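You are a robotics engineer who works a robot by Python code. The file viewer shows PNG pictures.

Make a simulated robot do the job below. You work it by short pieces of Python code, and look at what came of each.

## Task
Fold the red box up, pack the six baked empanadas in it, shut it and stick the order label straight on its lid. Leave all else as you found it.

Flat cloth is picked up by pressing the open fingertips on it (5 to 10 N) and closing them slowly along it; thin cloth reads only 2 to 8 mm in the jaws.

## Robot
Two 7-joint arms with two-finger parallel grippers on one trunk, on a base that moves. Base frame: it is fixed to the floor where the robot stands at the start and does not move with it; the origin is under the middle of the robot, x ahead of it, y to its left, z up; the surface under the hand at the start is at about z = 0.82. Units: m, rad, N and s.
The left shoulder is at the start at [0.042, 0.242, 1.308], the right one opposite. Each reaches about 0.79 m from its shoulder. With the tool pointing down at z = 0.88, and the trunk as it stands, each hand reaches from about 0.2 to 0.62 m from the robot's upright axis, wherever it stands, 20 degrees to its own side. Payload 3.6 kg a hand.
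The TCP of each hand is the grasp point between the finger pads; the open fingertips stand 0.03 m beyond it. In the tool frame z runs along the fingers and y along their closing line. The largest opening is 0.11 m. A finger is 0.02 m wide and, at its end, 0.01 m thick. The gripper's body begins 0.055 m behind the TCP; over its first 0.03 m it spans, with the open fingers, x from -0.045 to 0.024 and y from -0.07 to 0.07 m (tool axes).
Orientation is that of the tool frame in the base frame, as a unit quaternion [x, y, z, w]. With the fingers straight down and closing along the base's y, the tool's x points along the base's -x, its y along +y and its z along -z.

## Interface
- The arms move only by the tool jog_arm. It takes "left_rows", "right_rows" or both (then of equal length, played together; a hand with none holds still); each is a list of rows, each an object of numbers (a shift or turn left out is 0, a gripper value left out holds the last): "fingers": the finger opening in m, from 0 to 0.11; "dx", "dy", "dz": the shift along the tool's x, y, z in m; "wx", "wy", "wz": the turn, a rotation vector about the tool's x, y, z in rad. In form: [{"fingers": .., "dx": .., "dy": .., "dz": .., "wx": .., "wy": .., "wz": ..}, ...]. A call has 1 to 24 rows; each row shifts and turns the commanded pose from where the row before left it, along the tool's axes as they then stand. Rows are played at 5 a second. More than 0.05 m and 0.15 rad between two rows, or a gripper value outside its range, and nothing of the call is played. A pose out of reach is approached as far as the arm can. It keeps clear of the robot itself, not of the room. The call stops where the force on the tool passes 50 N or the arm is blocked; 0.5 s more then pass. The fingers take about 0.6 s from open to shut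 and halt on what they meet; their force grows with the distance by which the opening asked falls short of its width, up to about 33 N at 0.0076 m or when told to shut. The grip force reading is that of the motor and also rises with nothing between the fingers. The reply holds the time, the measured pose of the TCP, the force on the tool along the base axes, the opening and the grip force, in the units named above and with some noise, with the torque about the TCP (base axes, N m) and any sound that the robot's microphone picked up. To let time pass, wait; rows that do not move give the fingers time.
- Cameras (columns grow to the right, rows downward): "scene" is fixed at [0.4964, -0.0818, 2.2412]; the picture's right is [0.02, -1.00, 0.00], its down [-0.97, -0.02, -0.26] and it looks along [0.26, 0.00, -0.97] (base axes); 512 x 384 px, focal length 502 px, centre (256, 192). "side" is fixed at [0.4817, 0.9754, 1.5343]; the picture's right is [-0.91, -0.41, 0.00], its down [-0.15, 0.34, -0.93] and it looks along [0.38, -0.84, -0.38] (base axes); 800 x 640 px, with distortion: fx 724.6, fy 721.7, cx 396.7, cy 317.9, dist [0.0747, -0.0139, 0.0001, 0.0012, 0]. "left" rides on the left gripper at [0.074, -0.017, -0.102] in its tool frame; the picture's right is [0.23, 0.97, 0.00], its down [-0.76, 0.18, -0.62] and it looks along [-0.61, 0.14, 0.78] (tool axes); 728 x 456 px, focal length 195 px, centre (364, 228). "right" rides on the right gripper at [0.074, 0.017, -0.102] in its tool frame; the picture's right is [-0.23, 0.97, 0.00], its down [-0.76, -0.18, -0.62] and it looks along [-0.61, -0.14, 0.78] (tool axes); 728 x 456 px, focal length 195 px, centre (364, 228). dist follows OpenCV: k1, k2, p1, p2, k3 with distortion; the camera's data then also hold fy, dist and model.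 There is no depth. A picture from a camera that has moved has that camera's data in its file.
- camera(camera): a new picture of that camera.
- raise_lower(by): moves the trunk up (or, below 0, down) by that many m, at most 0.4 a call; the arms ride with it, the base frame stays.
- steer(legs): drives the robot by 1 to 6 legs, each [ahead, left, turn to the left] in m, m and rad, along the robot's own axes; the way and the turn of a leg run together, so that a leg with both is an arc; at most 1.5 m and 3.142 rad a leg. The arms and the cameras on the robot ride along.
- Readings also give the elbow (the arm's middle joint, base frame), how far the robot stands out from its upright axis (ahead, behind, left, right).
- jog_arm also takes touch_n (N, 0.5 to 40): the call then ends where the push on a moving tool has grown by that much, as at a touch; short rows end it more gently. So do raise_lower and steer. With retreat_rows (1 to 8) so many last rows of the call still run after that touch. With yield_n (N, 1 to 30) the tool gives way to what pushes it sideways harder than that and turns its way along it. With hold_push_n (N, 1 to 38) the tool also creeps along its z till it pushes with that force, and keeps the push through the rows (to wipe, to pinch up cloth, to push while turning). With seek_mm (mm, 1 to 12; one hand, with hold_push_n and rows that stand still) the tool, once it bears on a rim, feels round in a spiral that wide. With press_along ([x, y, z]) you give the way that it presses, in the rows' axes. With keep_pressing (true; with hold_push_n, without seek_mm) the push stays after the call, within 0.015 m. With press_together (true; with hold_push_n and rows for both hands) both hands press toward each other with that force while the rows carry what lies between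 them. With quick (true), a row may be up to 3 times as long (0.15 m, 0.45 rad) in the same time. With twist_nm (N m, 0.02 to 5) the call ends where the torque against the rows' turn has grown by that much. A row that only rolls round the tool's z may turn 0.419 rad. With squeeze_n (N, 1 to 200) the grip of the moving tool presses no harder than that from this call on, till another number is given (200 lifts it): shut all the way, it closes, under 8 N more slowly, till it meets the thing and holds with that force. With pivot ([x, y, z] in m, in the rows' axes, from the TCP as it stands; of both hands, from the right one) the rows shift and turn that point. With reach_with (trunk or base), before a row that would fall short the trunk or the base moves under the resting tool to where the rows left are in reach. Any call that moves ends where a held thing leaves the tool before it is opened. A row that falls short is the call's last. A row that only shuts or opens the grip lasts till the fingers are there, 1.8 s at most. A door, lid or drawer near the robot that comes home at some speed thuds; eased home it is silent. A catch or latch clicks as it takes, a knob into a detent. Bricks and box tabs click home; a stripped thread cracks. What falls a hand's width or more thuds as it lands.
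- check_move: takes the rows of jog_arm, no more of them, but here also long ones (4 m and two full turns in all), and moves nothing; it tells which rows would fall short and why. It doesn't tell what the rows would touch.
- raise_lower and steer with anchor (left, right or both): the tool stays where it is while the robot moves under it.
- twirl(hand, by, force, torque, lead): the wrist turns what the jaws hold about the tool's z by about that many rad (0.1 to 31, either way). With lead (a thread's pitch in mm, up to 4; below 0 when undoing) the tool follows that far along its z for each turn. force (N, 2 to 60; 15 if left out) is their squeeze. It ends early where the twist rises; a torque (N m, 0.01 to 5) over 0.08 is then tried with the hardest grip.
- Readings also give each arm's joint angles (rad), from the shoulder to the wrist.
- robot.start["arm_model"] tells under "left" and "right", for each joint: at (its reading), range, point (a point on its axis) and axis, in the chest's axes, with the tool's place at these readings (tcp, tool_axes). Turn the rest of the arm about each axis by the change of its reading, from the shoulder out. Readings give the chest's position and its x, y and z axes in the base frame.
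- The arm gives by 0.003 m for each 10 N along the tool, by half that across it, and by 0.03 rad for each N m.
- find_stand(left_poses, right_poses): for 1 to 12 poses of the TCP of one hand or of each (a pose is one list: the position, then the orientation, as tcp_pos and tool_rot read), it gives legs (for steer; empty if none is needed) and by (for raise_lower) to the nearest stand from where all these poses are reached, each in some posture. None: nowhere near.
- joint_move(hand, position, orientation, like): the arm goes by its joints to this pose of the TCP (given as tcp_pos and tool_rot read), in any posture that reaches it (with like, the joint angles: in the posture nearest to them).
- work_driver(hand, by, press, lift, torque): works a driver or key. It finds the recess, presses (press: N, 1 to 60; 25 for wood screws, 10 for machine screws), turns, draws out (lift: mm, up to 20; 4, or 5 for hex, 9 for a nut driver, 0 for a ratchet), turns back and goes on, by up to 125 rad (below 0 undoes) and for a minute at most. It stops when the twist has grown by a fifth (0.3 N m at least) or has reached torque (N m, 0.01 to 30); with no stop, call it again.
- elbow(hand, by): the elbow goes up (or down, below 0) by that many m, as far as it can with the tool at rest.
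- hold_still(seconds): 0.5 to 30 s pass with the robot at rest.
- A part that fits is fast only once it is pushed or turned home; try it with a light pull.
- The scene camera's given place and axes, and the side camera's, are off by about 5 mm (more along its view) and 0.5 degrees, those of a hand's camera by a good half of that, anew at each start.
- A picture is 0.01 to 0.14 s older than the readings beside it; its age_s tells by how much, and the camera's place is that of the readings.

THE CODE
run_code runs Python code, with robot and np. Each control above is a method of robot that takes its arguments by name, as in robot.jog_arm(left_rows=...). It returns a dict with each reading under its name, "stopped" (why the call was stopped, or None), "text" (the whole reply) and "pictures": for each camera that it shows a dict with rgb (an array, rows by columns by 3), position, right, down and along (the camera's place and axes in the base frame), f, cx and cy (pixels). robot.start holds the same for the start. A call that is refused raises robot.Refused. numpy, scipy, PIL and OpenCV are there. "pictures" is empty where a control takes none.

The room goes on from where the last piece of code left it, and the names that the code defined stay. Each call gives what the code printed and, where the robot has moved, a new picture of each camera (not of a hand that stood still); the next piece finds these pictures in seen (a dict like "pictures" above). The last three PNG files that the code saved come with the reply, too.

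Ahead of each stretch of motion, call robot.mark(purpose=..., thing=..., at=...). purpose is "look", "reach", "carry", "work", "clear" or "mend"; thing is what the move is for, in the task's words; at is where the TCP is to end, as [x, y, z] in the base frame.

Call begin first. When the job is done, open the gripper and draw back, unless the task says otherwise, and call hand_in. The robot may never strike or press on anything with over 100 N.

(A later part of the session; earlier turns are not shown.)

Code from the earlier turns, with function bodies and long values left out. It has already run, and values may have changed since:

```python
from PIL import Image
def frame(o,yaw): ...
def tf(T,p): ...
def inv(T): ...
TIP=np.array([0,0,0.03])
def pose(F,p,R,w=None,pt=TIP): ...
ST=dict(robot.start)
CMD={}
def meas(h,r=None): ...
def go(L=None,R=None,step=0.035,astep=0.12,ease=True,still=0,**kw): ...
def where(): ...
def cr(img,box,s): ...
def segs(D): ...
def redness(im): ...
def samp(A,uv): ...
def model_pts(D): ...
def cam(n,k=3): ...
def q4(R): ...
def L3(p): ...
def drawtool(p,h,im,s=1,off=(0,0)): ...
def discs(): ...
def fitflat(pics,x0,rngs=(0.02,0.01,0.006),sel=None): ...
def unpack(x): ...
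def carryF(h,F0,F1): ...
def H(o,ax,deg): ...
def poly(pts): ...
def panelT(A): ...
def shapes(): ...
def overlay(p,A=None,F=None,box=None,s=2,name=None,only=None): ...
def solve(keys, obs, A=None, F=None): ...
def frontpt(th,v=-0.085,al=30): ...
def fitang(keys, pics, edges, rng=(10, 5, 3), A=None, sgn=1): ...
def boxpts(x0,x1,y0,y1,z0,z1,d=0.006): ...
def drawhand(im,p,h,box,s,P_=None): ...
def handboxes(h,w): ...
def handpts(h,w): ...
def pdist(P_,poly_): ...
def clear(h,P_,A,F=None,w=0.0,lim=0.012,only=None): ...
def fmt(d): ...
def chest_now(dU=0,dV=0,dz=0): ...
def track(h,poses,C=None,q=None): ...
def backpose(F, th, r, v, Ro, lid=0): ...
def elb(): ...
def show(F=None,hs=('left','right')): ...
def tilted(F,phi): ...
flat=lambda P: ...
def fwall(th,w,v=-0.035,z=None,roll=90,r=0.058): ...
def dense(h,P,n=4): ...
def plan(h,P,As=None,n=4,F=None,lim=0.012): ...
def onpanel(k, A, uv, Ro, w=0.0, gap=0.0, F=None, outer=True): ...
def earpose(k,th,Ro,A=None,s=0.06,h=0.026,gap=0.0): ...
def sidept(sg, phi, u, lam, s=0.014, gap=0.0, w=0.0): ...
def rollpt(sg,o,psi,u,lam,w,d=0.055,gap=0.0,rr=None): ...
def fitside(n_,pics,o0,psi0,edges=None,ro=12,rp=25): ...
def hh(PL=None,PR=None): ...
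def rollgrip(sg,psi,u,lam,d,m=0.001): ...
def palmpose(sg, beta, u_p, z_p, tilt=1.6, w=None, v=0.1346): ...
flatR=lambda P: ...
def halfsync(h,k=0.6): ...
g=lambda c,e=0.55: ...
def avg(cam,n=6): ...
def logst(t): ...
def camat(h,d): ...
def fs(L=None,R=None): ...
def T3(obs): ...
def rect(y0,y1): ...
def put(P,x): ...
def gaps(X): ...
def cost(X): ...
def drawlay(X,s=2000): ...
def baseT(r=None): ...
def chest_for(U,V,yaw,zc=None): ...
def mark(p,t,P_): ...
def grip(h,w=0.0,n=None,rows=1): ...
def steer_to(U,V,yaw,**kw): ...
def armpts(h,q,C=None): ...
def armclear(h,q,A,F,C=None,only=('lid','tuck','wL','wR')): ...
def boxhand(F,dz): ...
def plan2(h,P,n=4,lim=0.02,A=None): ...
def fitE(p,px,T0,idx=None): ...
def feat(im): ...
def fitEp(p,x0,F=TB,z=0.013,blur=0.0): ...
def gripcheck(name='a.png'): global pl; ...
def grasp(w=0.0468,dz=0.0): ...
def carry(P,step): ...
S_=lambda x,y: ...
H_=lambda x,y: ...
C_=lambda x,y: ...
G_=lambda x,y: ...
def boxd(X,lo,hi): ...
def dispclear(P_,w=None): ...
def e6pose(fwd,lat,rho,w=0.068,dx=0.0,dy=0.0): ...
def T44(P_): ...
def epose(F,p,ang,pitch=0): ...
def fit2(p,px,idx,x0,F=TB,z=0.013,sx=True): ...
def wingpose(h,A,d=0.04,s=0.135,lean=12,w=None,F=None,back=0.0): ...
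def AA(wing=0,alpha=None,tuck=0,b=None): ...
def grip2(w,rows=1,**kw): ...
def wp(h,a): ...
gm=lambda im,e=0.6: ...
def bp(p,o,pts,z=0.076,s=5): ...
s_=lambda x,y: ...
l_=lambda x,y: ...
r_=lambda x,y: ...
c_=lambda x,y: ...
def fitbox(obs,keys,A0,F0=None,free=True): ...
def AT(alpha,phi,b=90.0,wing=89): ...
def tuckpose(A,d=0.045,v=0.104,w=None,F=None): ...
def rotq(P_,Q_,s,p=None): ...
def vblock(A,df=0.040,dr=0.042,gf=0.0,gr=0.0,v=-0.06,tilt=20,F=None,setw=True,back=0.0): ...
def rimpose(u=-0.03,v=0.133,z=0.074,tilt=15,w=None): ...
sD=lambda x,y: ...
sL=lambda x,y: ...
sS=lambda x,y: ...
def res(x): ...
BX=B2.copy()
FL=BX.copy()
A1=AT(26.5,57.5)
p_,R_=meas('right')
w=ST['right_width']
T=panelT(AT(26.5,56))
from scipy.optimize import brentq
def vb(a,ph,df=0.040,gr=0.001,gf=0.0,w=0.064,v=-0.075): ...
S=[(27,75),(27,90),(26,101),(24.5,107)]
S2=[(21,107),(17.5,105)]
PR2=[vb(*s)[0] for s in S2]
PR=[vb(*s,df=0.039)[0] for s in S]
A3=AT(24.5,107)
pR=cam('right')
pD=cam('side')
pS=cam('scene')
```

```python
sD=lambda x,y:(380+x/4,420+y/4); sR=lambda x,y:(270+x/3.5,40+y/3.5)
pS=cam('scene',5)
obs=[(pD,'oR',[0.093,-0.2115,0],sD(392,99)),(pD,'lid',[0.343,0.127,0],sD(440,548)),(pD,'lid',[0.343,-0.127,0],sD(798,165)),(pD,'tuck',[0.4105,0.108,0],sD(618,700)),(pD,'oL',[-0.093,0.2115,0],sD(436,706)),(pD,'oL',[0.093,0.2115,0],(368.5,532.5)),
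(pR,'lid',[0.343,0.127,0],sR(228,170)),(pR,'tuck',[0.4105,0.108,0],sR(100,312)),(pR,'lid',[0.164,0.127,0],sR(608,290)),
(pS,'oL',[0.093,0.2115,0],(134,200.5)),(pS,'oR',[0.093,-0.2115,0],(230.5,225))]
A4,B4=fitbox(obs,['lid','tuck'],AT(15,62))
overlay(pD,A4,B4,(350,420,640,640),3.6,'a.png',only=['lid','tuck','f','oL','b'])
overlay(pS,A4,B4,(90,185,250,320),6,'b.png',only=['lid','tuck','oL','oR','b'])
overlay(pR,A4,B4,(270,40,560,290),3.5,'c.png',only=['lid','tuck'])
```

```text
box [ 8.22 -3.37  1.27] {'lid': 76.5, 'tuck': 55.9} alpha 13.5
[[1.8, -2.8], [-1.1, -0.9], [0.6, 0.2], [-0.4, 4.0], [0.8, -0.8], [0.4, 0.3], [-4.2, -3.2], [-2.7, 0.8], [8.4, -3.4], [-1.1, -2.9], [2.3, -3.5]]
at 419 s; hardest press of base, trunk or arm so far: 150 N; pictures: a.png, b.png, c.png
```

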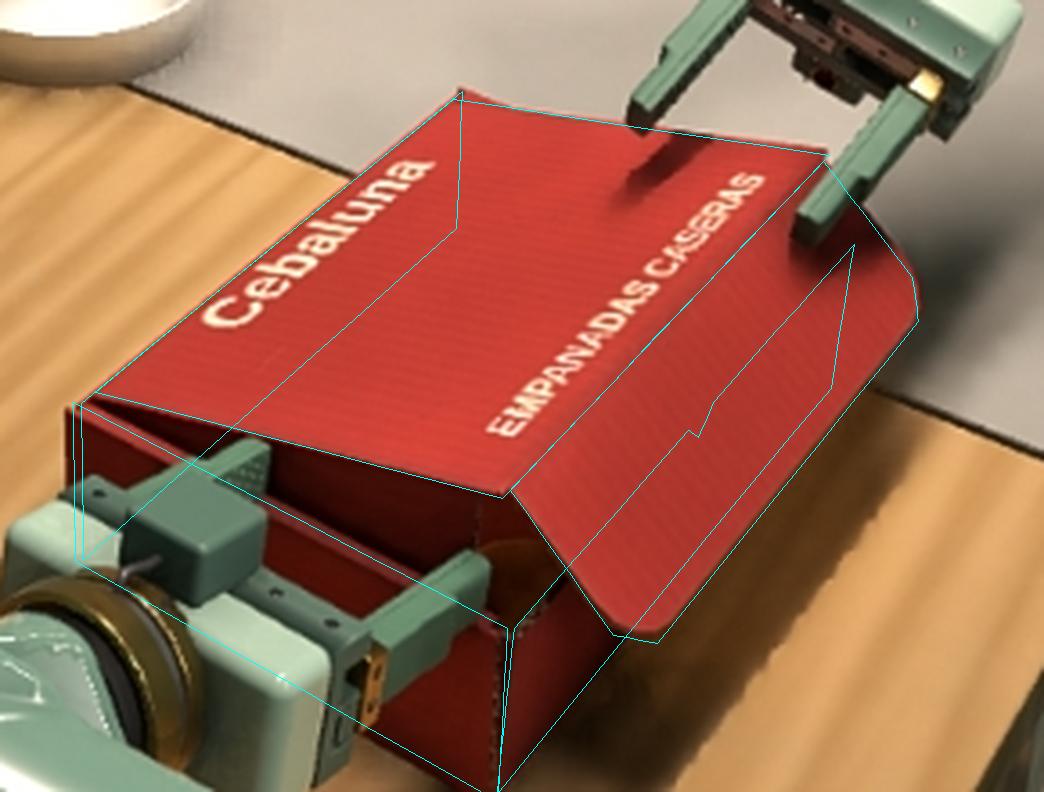

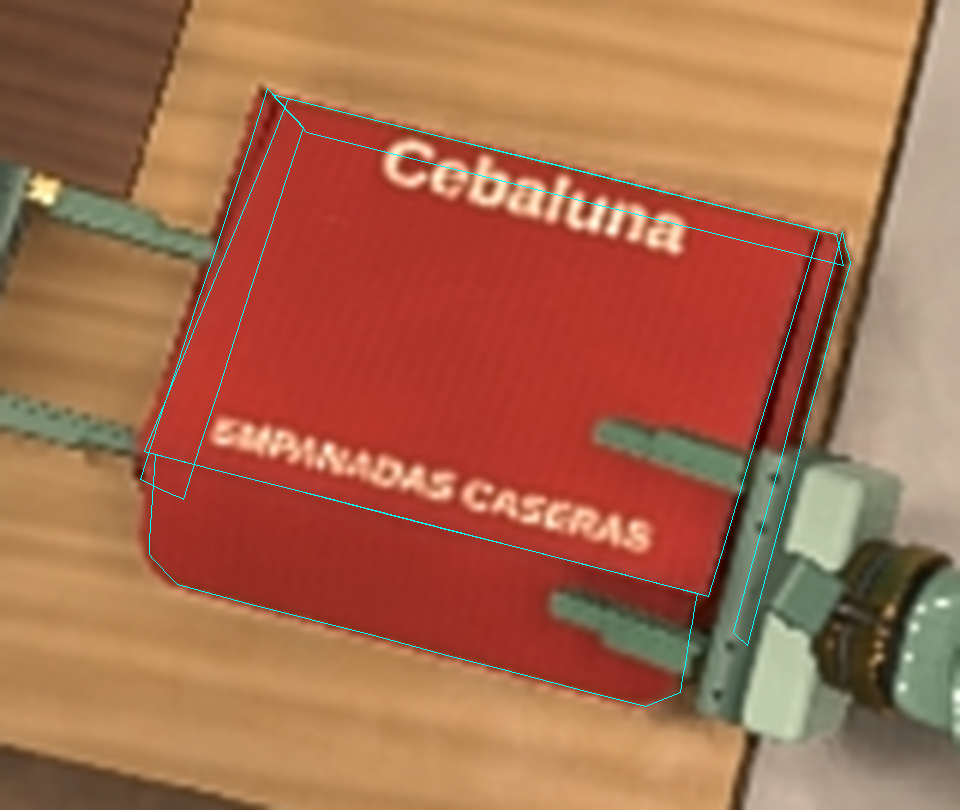

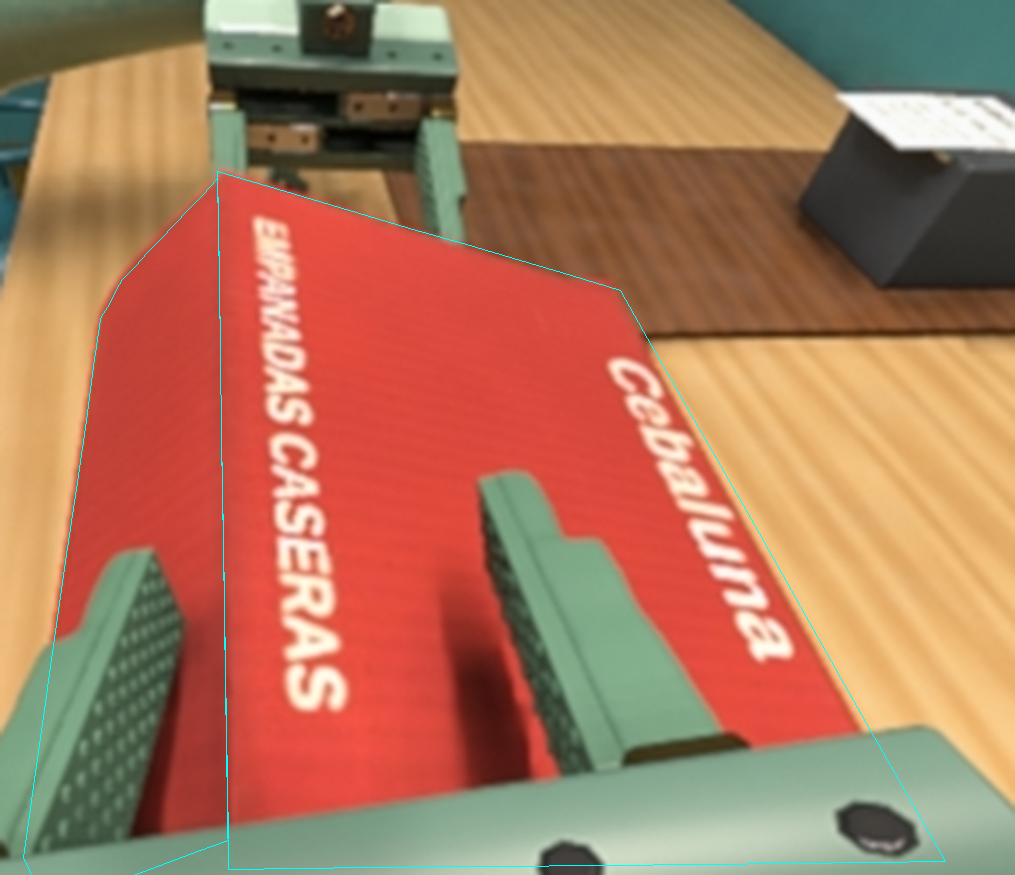

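```python
pL=cam('left',5); pD=cam('side',7)
Image.fromarray(cr(gm(pL['rgb'],0.55),(260,110,540,260),3.7)).save('a.png')
Image.fromarray(cr(gm(pD['rgb'],0.65),(360,520,520,640),6.4)).save('b.png')
Image.fromarray(cr(gm(pL['rgb'],0.6),(260,0,600,240),3)).save('c.png')
```

```text
at 419 s; hardest press of base, trunk or arm so far: 150 N; pictures: a.png, b.png, c.png
```

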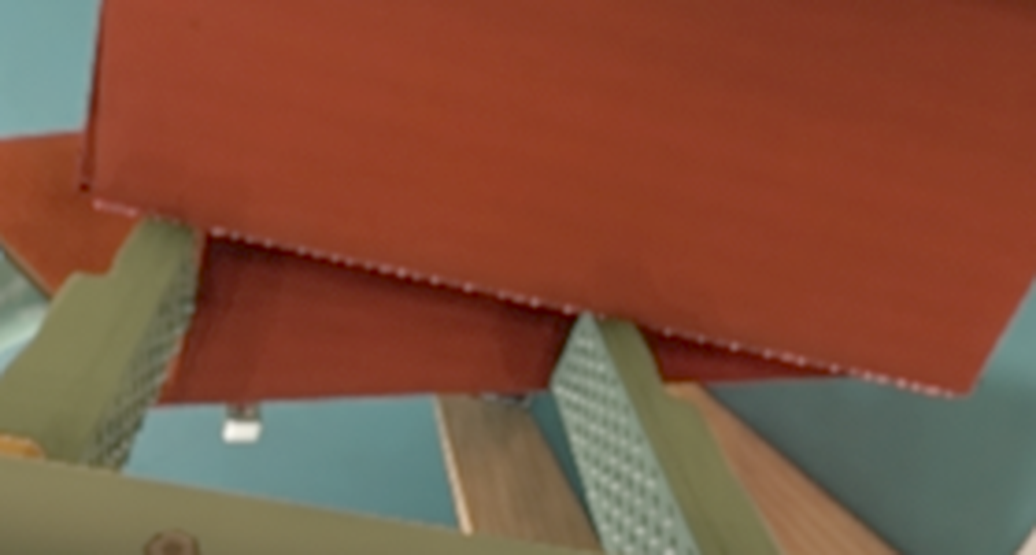

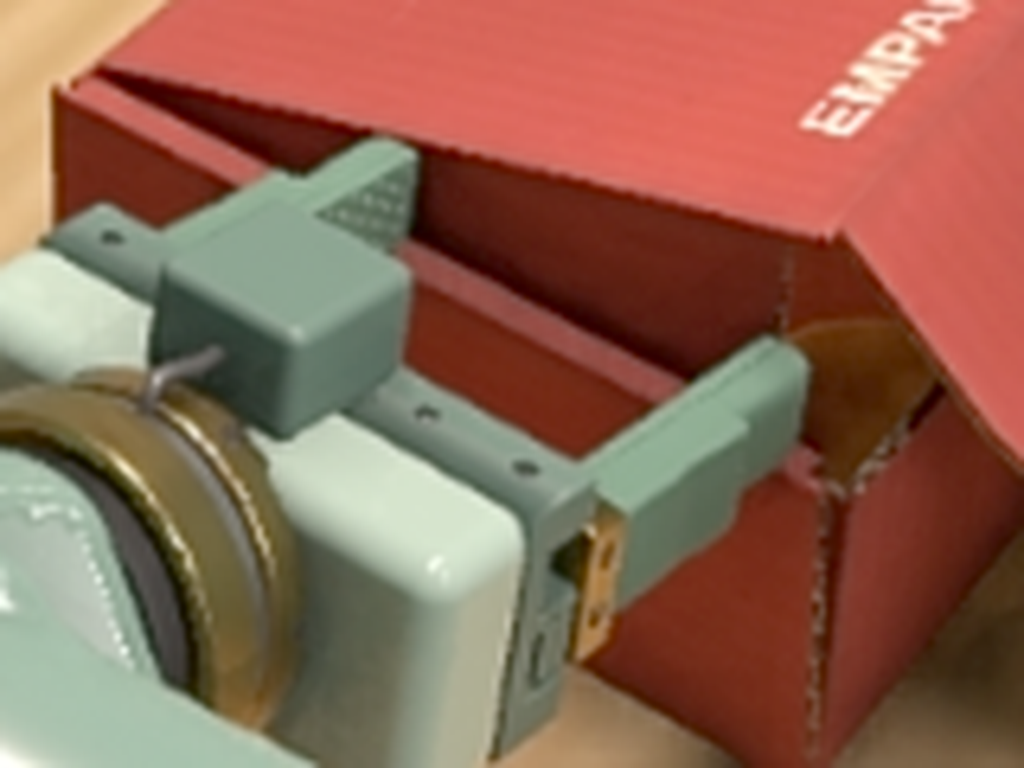

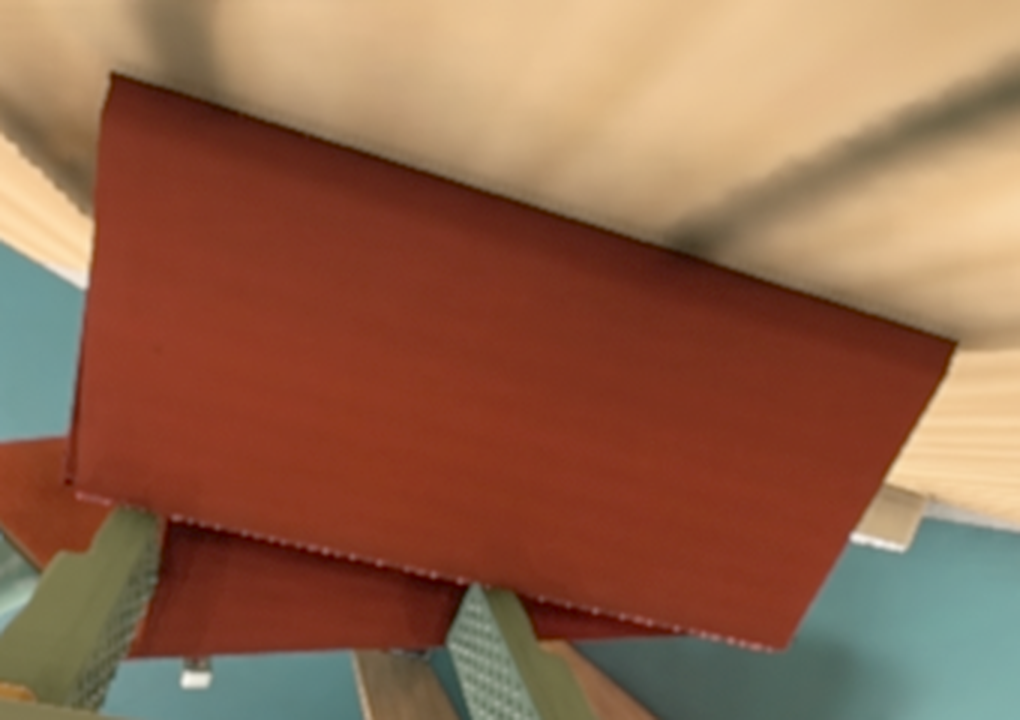

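```python
BX=B4@frame([-0.001,0.001,0],0); FL=BX.copy(); FL[2,3]-=0.0012
W=0.078
def vb2(a,ph,df=0.060,gr=0.0,gf=0.0,w=W,v=-0.072):
    P_,dr,A=vb(a,ph,df=df,gr=gr,gf=gf,w=w,v=v); return (P_[0],P_[1],None),dr,A
for s in [(26,46),(26,60),(26,75),(26,90),(25.5,100),(25,107),(23,107)]:
    P_,dr,A=vb2(*s); print(s,round(dr,4),np.round(tf(inv(BX),P_[0]+P_[1]@TIP),4),np.round(inv(BX)[:3,:3]@P_[1][:,1],2),{k:round(float(d)*1000,1) for k,d in clear('right',P_,A,FL,w=W,lim=0.015).items()})
Pa=vb2(22,46,df=0.045)[0]; Pb=vb2(26,47)[0]
print(np.round(tf(inv(BX),Pa[0]+Pa[1]@TIP),4))
PRr=[(Pa[0],Pa[1],W),Pb]
plan('right',[(p[0],p[1],W) for p in PRr],[AT(22,46),AT(26,47)])
mark('mend','flap of the red box',Pb)
go(R=PRr,step=0.012); show(BX)
A5=AT(26,47)
pR=cam('right',5);pD=cam('side',5);pS=cam('scene',5)
overlay(pD,A5,BX,(350,400,650,640),3.5,'a.png',only=['lid','tuck','f','oL','b'])
overlay(pR,A5,BX,(270,40,560,290),3.5,'b.png',only=['lid','tuck'])
```

```text
(26, 46) 0.0207 [-0.09   -0.0686  0.1501] [ 0.99 -0.    0.15] {'fin:lid': 0.0, 'fin:tuck': 0.0}
(26, 60) 0.0245 [-0.0867 -0.0686  0.1423] [ 0.96 -0.    0.3 ] {'fin:lid': 0.0, 'fin:tuck': 0.0}
(26, 75) 0.0316 [-0.0797 -0.0686  0.1342] [0.91 0.   0.41] {'fin:lid': 0.0, 'fin:tuck': 0.0}
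(26, 90) 0.0435 [-0.0685 -0.0686  0.1268] [0.89 0.   0.46] {'fin:lid': 0.0, 'fin:tuck': 0.0, 'fin:wR': 14.3}
(25.5, 100) 0.0545 [-0.0591 -0.0686  0.121 ] [0.89 0.   0.46] {'fin:lid': 0.0, 'fin:tuck': 0.0, 'fin:wR': 14.5}
(25, 107) 0.0635 [-0.0516 -0.0686  0.117 ] [0.9  0.   0.45] {'fin:f': 12.9, 'fin:lid': 0.0, 'fin:tuck': 0.0, 'fin:wR': 14.9}
(23, 107) 0.0635 [-0.053  -0.0686  0.112 ] [ 0.88 -0.    0.48] {'fin:f': 6.8, 'fin:lid': 0.0, 'fin:tuck': 0.0, 'fin:wR': 14.9}
[-0.0788 -0.0686  0.1375]
0 tip [-0.079 -0.069  0.137] e 0.0000 [ 1.08  0.88 -1.33  1.77  2.55 -0.77  1.9 ] elb [ 0.22 -0.46 -0.1 ] {'fin:lid': 0, 'fin:tuck': 0}
1 tip [-0.09  -0.069  0.15 ] e 0.0001 [ 1.07  0.93 -1.32  1.87  2.48 -0.69  1.86] elb [ 0.21 -0.47 -0.09] {'fin:lid': 0, 'fin:tuck': 0}
left tip [-0.033   0.1332  0.0834] z [-0.01 -0.97 -0.24] err [ 1.7 -0.1 -1.9] 0.007 F [ 0.5  1.4 12. ] T [-0.37  0.19  0.1 ] w 0.0794 g 0.1 q [ 0.6   0.16  0.15  1.2   2.26 -2.31 -0.66] elb [ 0.22  0.29 -0.23]
right tip [-0.0906 -0.0691  0.1504] z [ 0.05  0.94 -0.34] err [-0.8 -0.6  0.8] 0.002 F [-1.1 -0.2 -0.5] T [-0.01 -0.    0.  ] w 0.0786 g 0.0 q [ 1.06  0.94 -1.31  1.88  2.47 -0.68  1.86] elb [ 0.21 -0.48 -0.09]
t 420.2 stopped None []
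at 420 s; hardest press of base, trunk or arm so far: 150 N; pictures: scene, right, side, a.png, b.png
```

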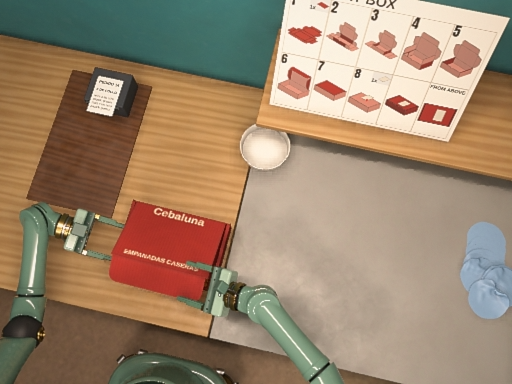

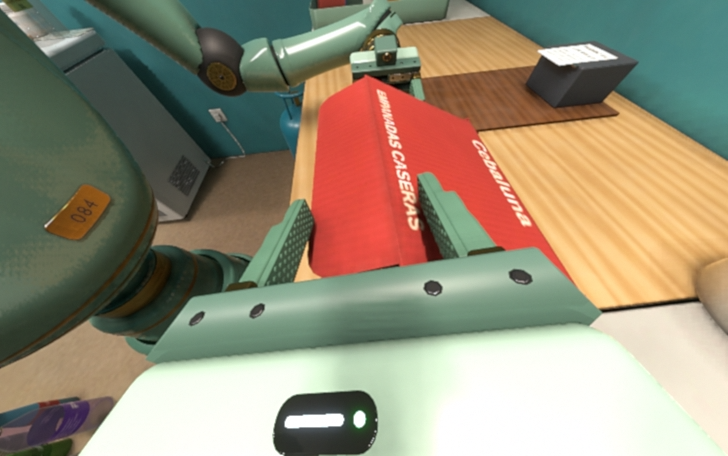

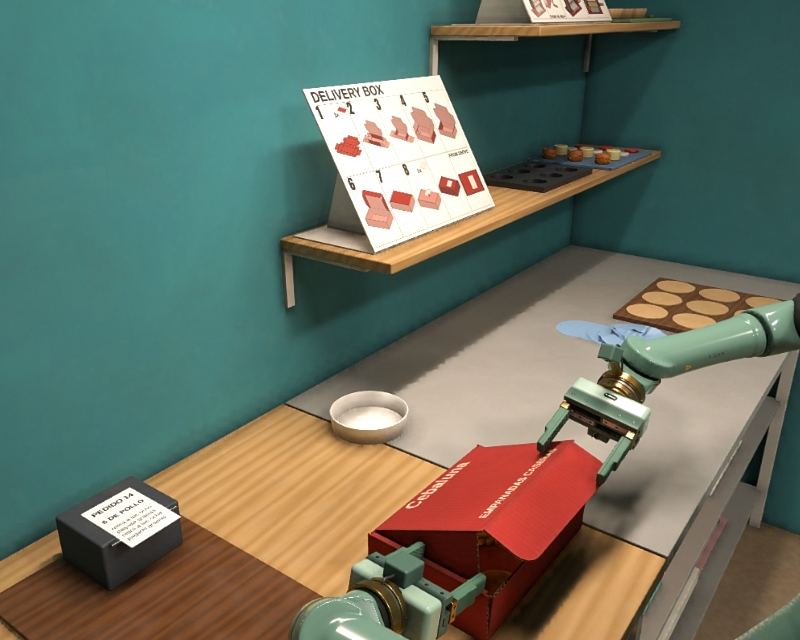

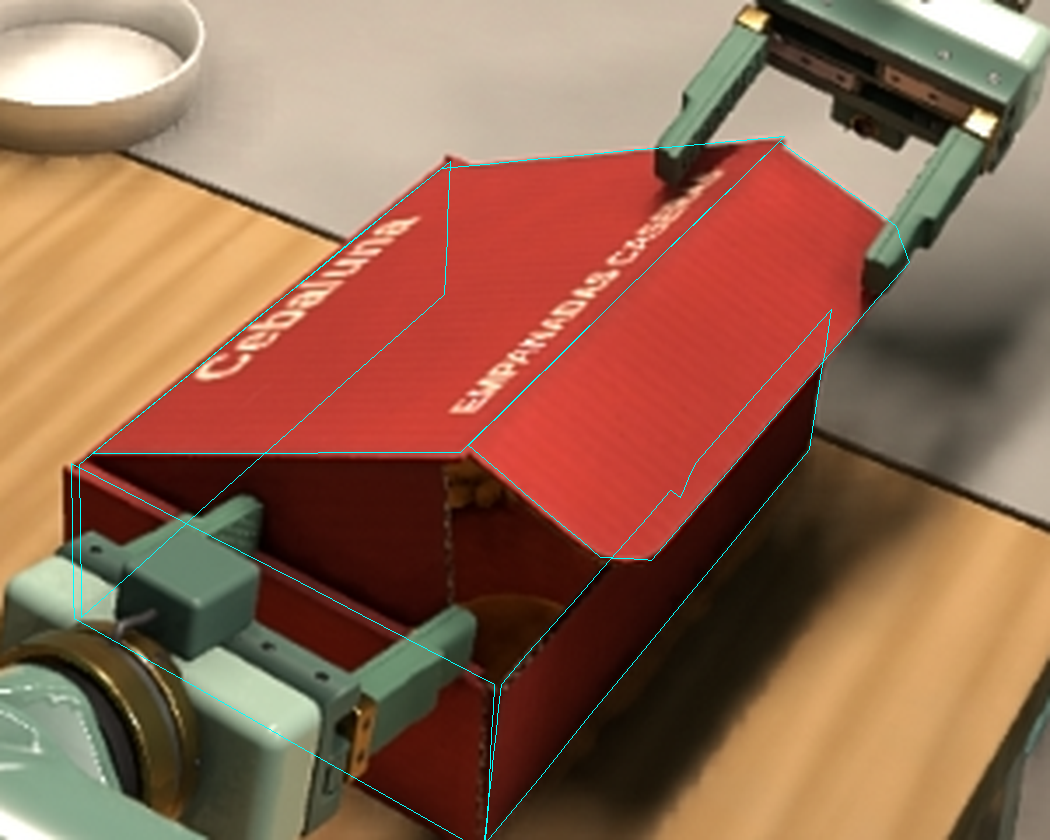

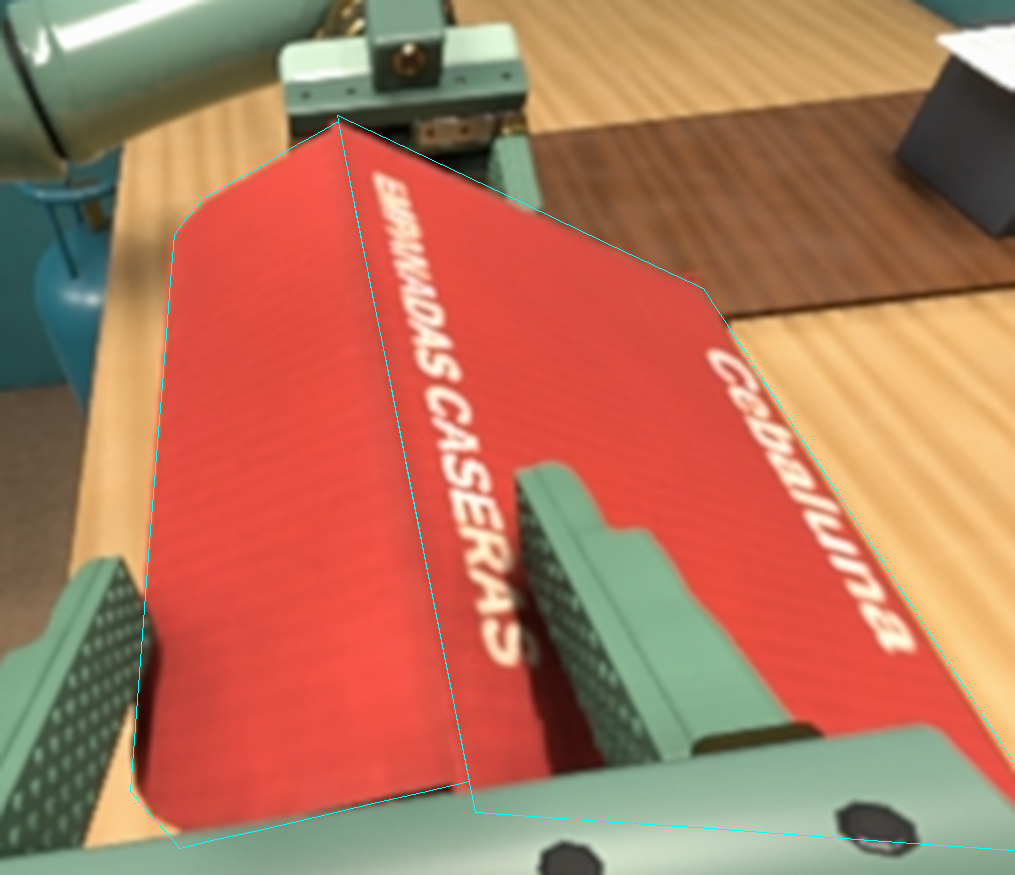

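```python
S=[(26.3,60),(26.3,75),(26.2,90)]
PR=[vb2(*s,df=0.0595)[0] for s in S]
mark('work','tuck the flap of the red box',PR[-1])
go(R=PR,step=0.005,astep=0.045); show(BX)
A5=AT(26.2,90)
pR=cam('right',5);pD=cam('side',5)
overlay(pD,A5,BX,(350,400,650,640),3.5,'a.png',only=['lid','tuck','f','oL','b'])
overlay(pR,A5,BX,(240,40,530,290),3.5,'b.png',only=['lid','tuck'])
```

```text
left tip [-0.0332  0.1329  0.0835] z [-0.01 -0.97 -0.24] err [ 1.4 -0.4 -1.9] 0.003 F [ 0.2  0.7 12.1] T [-0.32  0.24  0.05] w 0.0794 g 0.2 q [ 0.6   0.16  0.15  1.19  2.26 -2.31 -0.66] elb [ 0.22  0.29 -0.23]
right tip [-0.0702 -0.0676  0.1274] z [ 0.15  0.94 -0.3 ] err [-2.4  1.  -0.1] 0.009 F [-1.8 -0.8  1.8] T [0.02 0.18 0.09] w 0.0787 g 1.0 q [ 0.91  0.89 -1.19  1.82  2.38 -0.61  1.53] elb [ 0.2  -0.47 -0.12]
t 422.5 stopped None []
at 423 s; hardest press of base, trunk or arm so far: 150 N; pictures: scene, right, side, a.png, b.png
```

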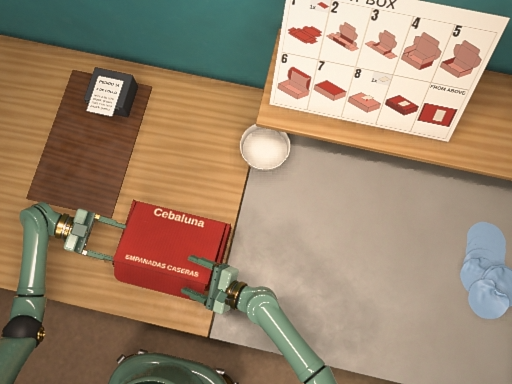

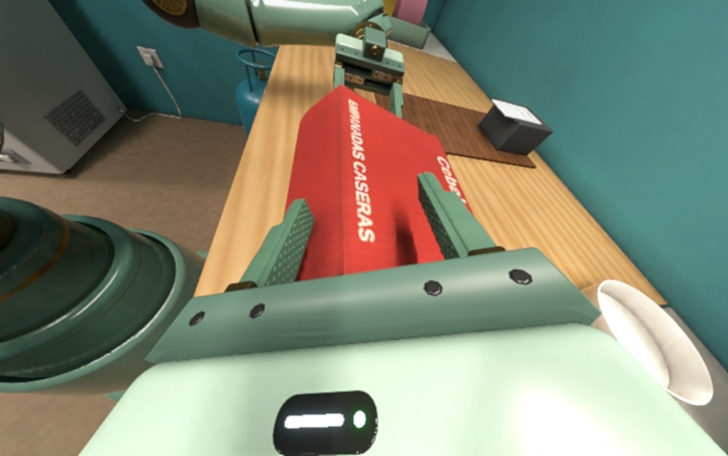

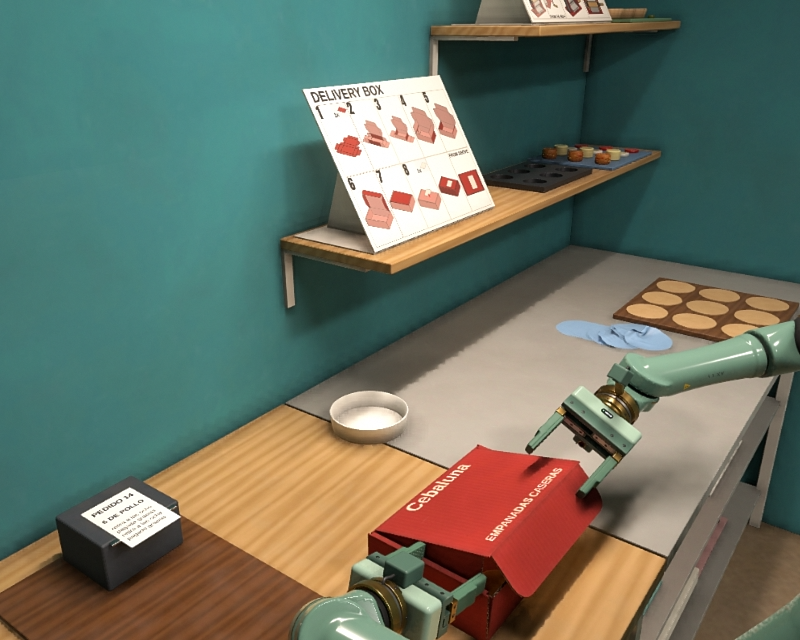

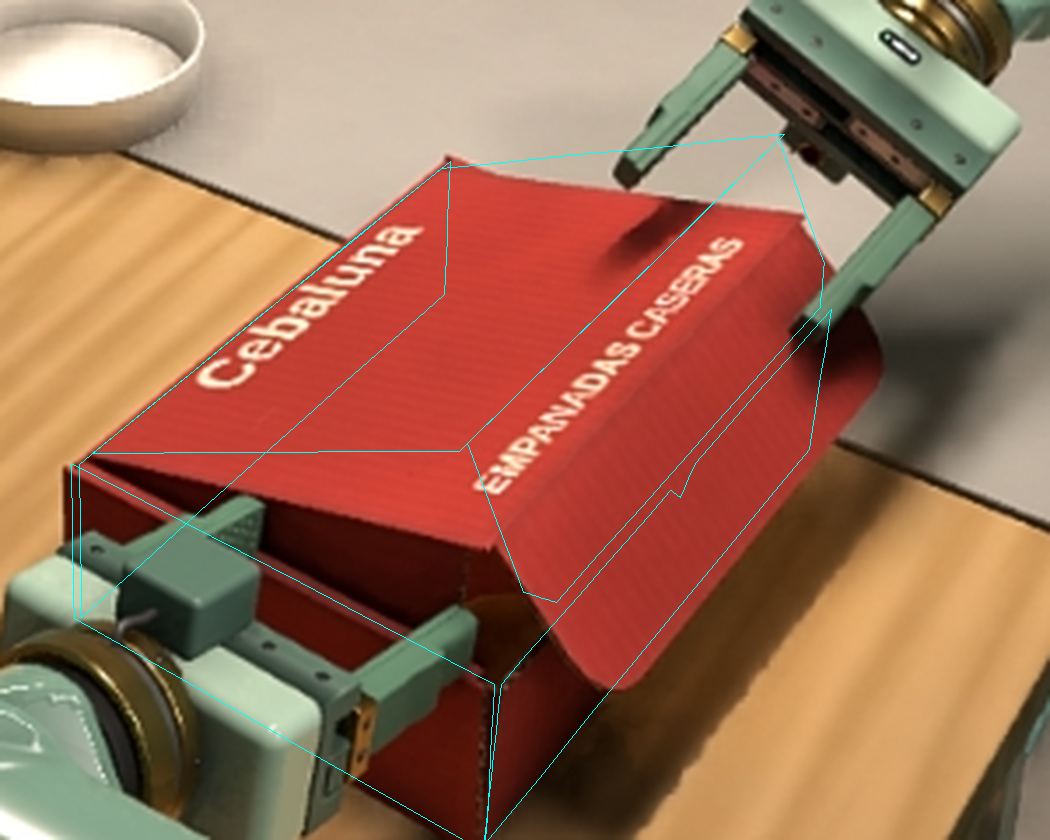

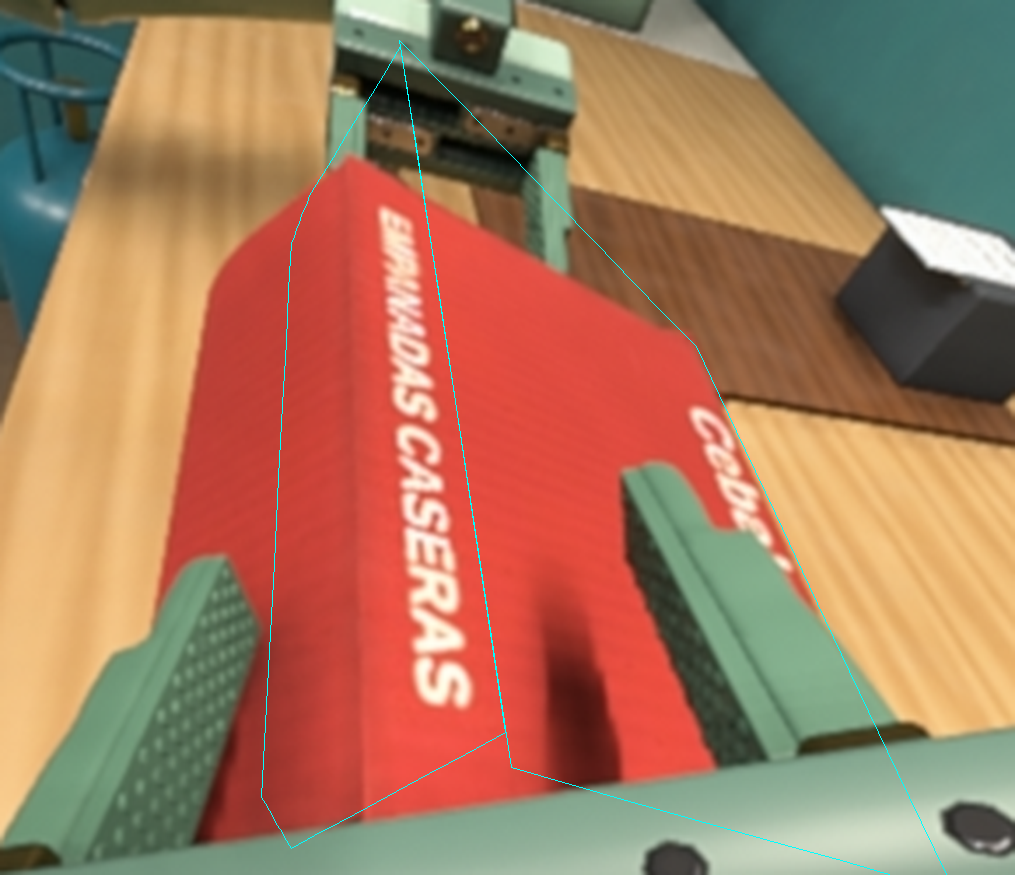

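```python
def vface(a,ph,h=0.007,gf=0.0,gr=0.0,w=0.11,v=-0.070,tilt=20):
    A=AT(a,ph); T=panelT(A); E=tf(T['tuck'],[0.4105,v,0]); Li=inv(T['lid'])
    def ab(th):
        y=np.array([np.cos(th),0,np.sin(th)]); x=np.array([-np.sin(th),0,np.cos(th)]); a_=E-h*x-gf*y; return a_,a_+w*y,x,y
    th=brentq(lambda t:tf(Li,ab(t)[1])[2]+gr,-0.6,0.9); a_,b_,x,y=ab(th); z=np.array([0,1.,0]); t=np.radians(tilt)
    x,z=x*np.cos(t)+z*np.sin(t),z*np.cos(t)-x*np.sin(t); Rm=np.c_[x,np.cross(z,x),z]
    P_=pose(FL,(a_+b_)/2,Rm,None,pt=[-0.01,0,0.03]); return P_,np.degrees(th),a_,b_,A
for s in [(26,42,0.005,0.004),(26,46,0.005,0),(26,55,0.007,0),(26.5,65,0.008,0),(27,78,0.009,0),(27.5,90,0.008,0),(27,100,0.005,0),(26,107,0.001,0),(24,107,-0.005,0),(21,107,-0.014,0),(18,105,-0.022,0)]:
    P_,th,a_,b_,A=vface(*s); print(s,'th %.1f'%th,'arm %.1f'%(s[1]-s[0]-th),np.round(a_[[0,2]],4),np.round(b_[[0,2]],4),'edge',np.round(tf(panelT(A)['tuck'],[0.4105,0,0])[[0,2]],4),{k:round(float(d)*1000,1) for k,d in clear('right',P_,A,FL,w=0.11,lim=0.015).items()})
print(np.round(inv(BX)[:3,:3]@P_[1],2), np.round(inv(BX)[:3,:3]@CMD['right'][1],2))
sD=lambda x,y:(350+x/3.5,400+y/3.5); sR=lambda x,y:(240+x/3.5,40+y/3.5)
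obs=[(pD,'lid',[0.343,0.127,0],sD(488,550)),(pD,'lid',[0.343,-0.127,0],sD(806,214)),(pD,'tuck',[0.4105,0.108,0],sD(628,688)),(pR,'lid',[0.343,0.127,0],sR(350,155)),(pR,'tuck',[0.4105,0.108,0],sR(210,292))]
A6,_=fitbox(obs,['lid','tuck'],AT(15,62),free=False)
p_,R_=meas('right'); c=p_+R_@np.array([-0.01,-0.0393,0.03]); print(np.round(tf(inv(FL@panelT(A6)['tuck']),c)-[0.343,0,0],4))
```

```text
(26, 42, 0.005, 0.004) th 2.3 arm 13.7 [-0.1393  0.1332] [-0.0294  0.1377] edge [-0.1355  0.1384] {'fin:lid': 0.0, 'fin:tuck': 3.8}
(26, 46, 0.005, 0) th 3.3 arm 16.7 [-0.134   0.1288] [-0.0242  0.1351] edge [-0.1343  0.1338] {'fin:lid': 0.0, 'fin:tuck': 0.0}
(26, 55, 0.007, 0) th 8.5 arm 20.5 [-0.1292  0.1171] [-0.0204  0.1333] edge [-0.1303  0.124 ] {'fin:lid': 0.0, 'fin:tuck': 0.0}
(26.5, 65, 0.008, 0) th 12.4 arm 26.1 [-0.122  0.108] [-0.0146  0.1316] edge [-0.1238  0.1158] {'fin:lid': 0.0, 'fin:tuck': 0.0}
(27, 78, 0.009, 0) th 15.9 arm 35.1 [-0.1107  0.0977] [-0.0049  0.1278] edge [-0.1131  0.1064] {'fin:lid': 0.0, 'fin:tuck': 0.0, 'body:wR': 14.6}
(27.5, 90, 0.008, 0) th 16.3 arm 46.2 [-0.0992  0.0922] [0.0064 0.123 ] edge [-0.1014  0.0999] {'fin:lid': 0.0, 'fin:tuck': 0.1, 'body:lid': 12.5, 'body:wR': 11.7}
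(27, 100, 0.005, 0) th 14.9 arm 58.1 [-0.0896  0.0885] [0.0167 0.1168] edge [-0.0909  0.0933] {'fin:f': 10.6, 'fin:lid': 0.0, 'fin:tuck': 0.0, 'body:lid': 11.2, 'body:wR': 9.1}
(26, 107, 0.001, 0) th 12.8 arm 68.2 [-0.083   0.0871] [0.0243 0.1115] edge [-0.0832  0.088 ] {'fin:f': 9.5, 'fin:lid': 0.0, 'fin:tuck': 0.0, 'body:lid': 11.2, 'body:wR': 8.5}
(24, 107, -0.005, 0) th 11.6 arm 71.4 [-0.0845  0.0868] [0.0232 0.1091] edge [-0.0835  0.082 ] {'fin:f': 9.3, 'fin:lid': 0.0, 'fin:tuck': 1.4, 'body:lid': 11.6, 'body:wR': 10.5}
(21, 107, -0.014, 0) th 9.7 arm 76.3 [-0.086   0.0866] [0.0225 0.1051] edge [-0.0836  0.0728] {'fin:f': 9.3, 'fin:lid': 0.0, 'fin:tuck': 3.1, 'body:lid': 13.9, 'body:wR': 12.1}
(18, 105, -0.022, 0) th 8.5 arm 78.5 [-0.0888  0.0856] [0.02   0.1018] edge [-0.0856  0.0639] {'fin:f': 8.7, 'fin:lid': 0.0, 'fin:tuck': 4.2, 'body:wR': 14.8}
[[-0.14  0.99  0.05]
 [ 0.34 -0.    0.94]
 [ 0.93  0.15 -0.34]] [[-0.42  0.89  0.15]
 [ 0.34 -0.    0.94]
 [ 0.84  0.45 -0.31]]
box [ 0. -0. -0.] {'lid': 76.2, 'tuck': 63.2} alpha 13.8
[[-0.2, -1.0], [-0.2, 0.3], [0.5, 4.4], [-1.6, -3.0], [-0.3, 0.3]]
[ 0.024  -0.0709 -0.0009]
at 423 s; hardest press of base, trunk or arm so far: 150 N; pictures: none, as the robot has not moved
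```

```python
V_=-0.076
W1=vb2(23,46,df=0.055,w=0.11,v=V_)[0]; W1b=vb2(26,42,df=0.072,w=0.11,v=V_)[0]; W2=vface(26,42,0.006,0.003,v=V_)[0]
PR=[(W1[0],W1[1],0.11),W1b,W2]
plan('right',[(p[0],p[1],0.11) for p in PR],[AT(23,46),AT(26,42),AT(26,42)])
mark('mend','flap of the red box',W2)
go(R=PR,step=0.010,astep=0.09); show(BX)
A5=AT(26,45)
pR=cam('right',5);pD=cam('side',5);pS=cam('scene',5)
overlay(pD,A5,BX,(350,400,650,640),3.5,'a.png',only=['lid','tuck','f','oL','b'])
overlay(pR,A5,BX,(220,40,510,290),3.5,'b.png',only=['lid','tuck'])
```

```text
0 tip [-0.07  -0.073  0.134] e 0.0000 [ 1.09  0.86 -1.32  1.7   2.61 -0.85  1.96] elb [ 0.22 -0.46 -0.1 ] {'fin:lid': 0, 'fin:tuck': 0}
1 tip [-0.085 -0.073  0.146] e 0.0001 [ 1.09  0.91 -1.33  1.79  2.57 -0.79  1.96] elb [ 0.21 -0.47 -0.09] {'fin:lid': 0, 'fin:tuck': 4}
2 tip [-0.084 -0.073  0.143] e 0.0000 [ 1.07  0.91 -1.32  1.8   2.55 -0.77  1.93] elb [ 0.21 -0.47 -0.1 ] {'fin:lid': 0, 'fin:tuck': 3}
left tip [-0.0345  0.1334  0.0852] z [-0.01 -0.97 -0.24] err [ 0.1  0.1 -0.1] 0.005 F [-0.4  1.8 12.2] T [-0.35  0.26  0.1 ] w 0.0794 g 0.1 q [ 0.6   0.16  0.15  1.19  2.27 -2.31 -0.66] elb [ 0.22  0.29 -0.23]
right tip [-0.0838 -0.0726  0.1436] z [ 0.02  0.94 -0.34] err [-0.1 -0.   0.6] 0.005 F [0.2 0.3 0.8] T [ 0.01 -0.01 -0.02] w 0.1099 g 0.3 q [ 1.03  0.9  -1.27  1.81  2.51 -0.79  1.96] elb [ 0.21 -0.47 -0.1 ]
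t 424.8 stopped None []
at 425 s; hardest press of base, trunk or arm so far: 150 N; pictures: scene, right, side, a.png, b.png
```

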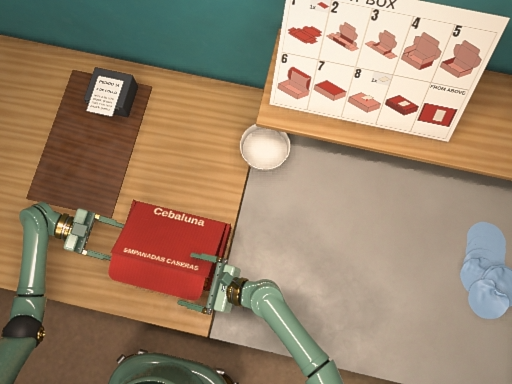

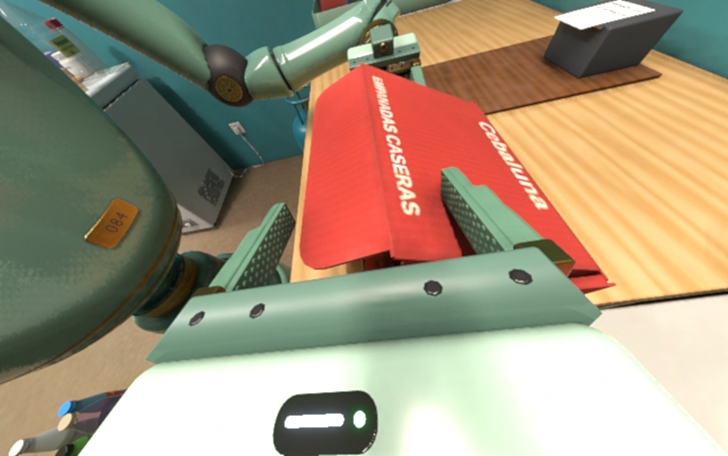

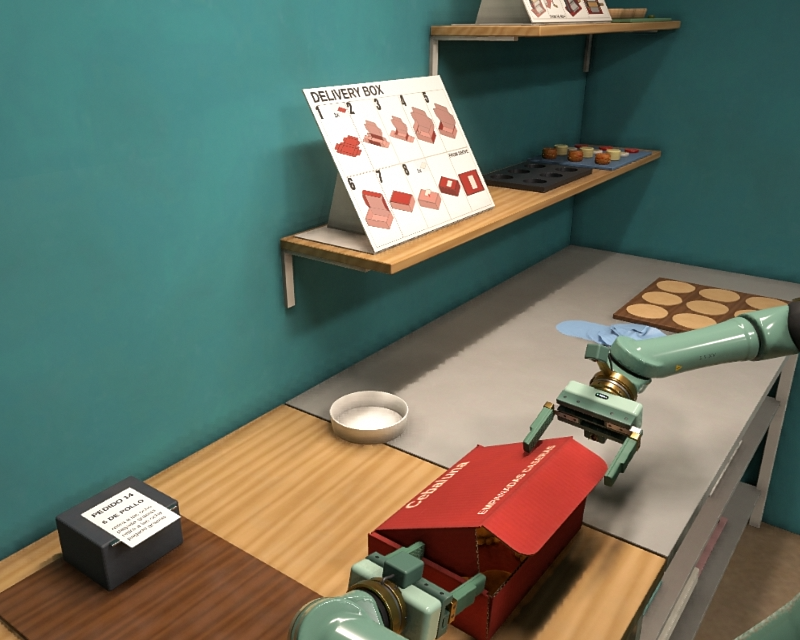

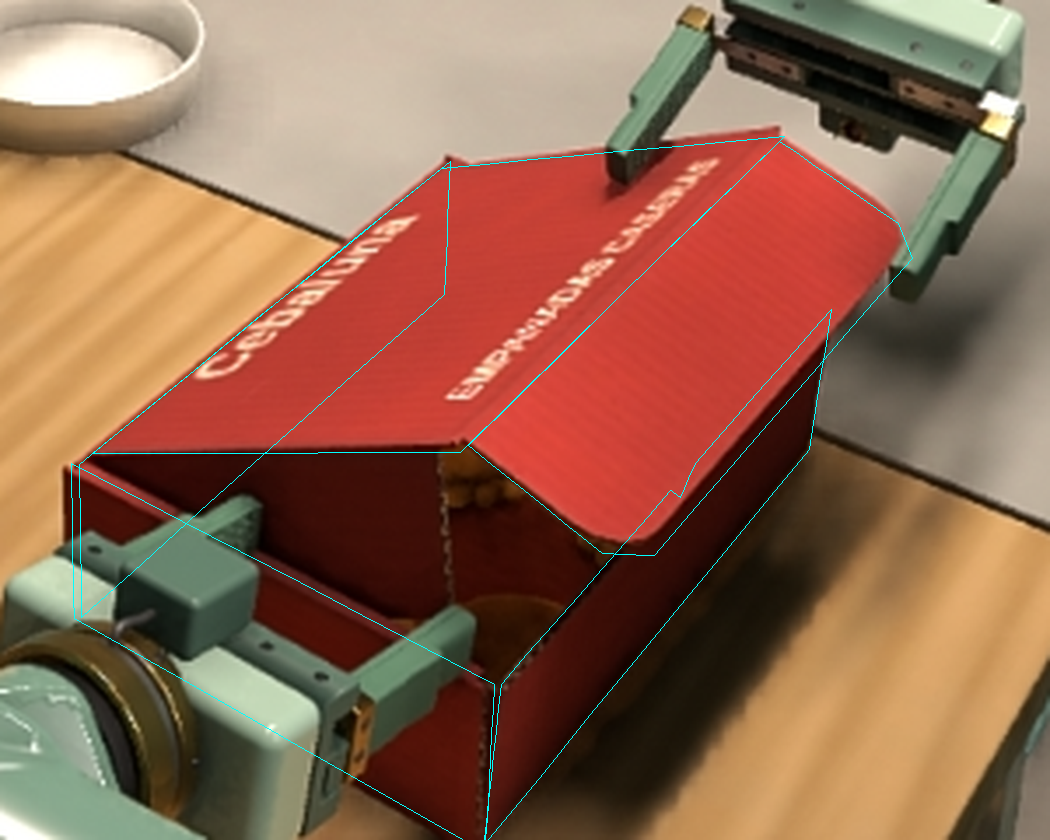

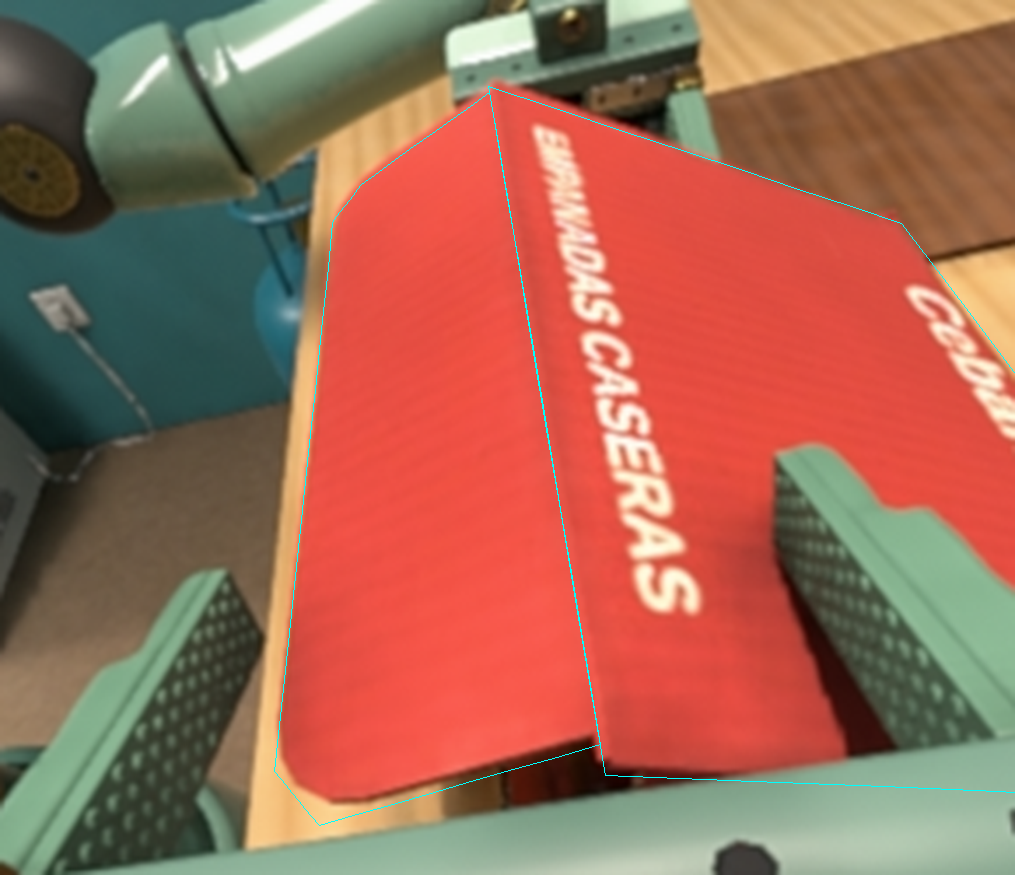

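```python
S=[(26,47,0.007),(26,55,0.008),(26,65,0.008),(26.3,78,0.008),(26.5,90,0.007)]
PR=[vface(*s,v=V_)[0] for s in S]
mark('work','tuck the flap of the red box',PR[-1])
go(R=PR,step=0.005,astep=0.045,touch_n=8); show(BX)
A5=AT(27,90)
pR=cam('right',5);pD=cam('side',5)
overlay(pD,A5,BX,(350,400,650,640),3.5,'a.png',only=['lid','tuck','f','oL','b'])
overlay(pR,A5,BX,(220,40,510,290),3.5,'b.png',only=['lid','tuck'])
```

```text
left tip [-0.0345  0.1333  0.0852] z [-0.01 -0.97 -0.24] err [ 0.1  0.  -0.1] 0.005 F [ 0.2  2.5 11.6] T [-0.33  0.25  0.15] w 0.0794 g 0.1 q [ 0.6   0.16  0.15  1.19  2.26 -2.31 -0.66] elb [ 0.22  0.29 -0.23]
right tip [-0.0698 -0.0729  0.1263] z [ 0.09  0.94 -0.33] err [0. 0. 0.] 0.0 F [ 0.5 -0.9  1.4] T [ 0.01 -0.15 -0.05] w 0.11 g 1.3 q [ 0.94  0.88 -1.2   1.78  2.44 -0.73  1.74] elb [ 0.2  -0.46 -0.12]
t 426.8 stopped stopped in row 8 (right hand): the force on the tool changed by as much as was asked; the commanded pose now lies on the row's line, as far along as the tool got ["stopped in row 8 (right hand): the force on the tool changed by as much as was asked; the commanded pose now lies on the row's line, as far along as the tool got"]
at 427 s; hardest press of base, trunk or arm so far: 150 N; pictures: scene, right, side, a.png, b.png
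```

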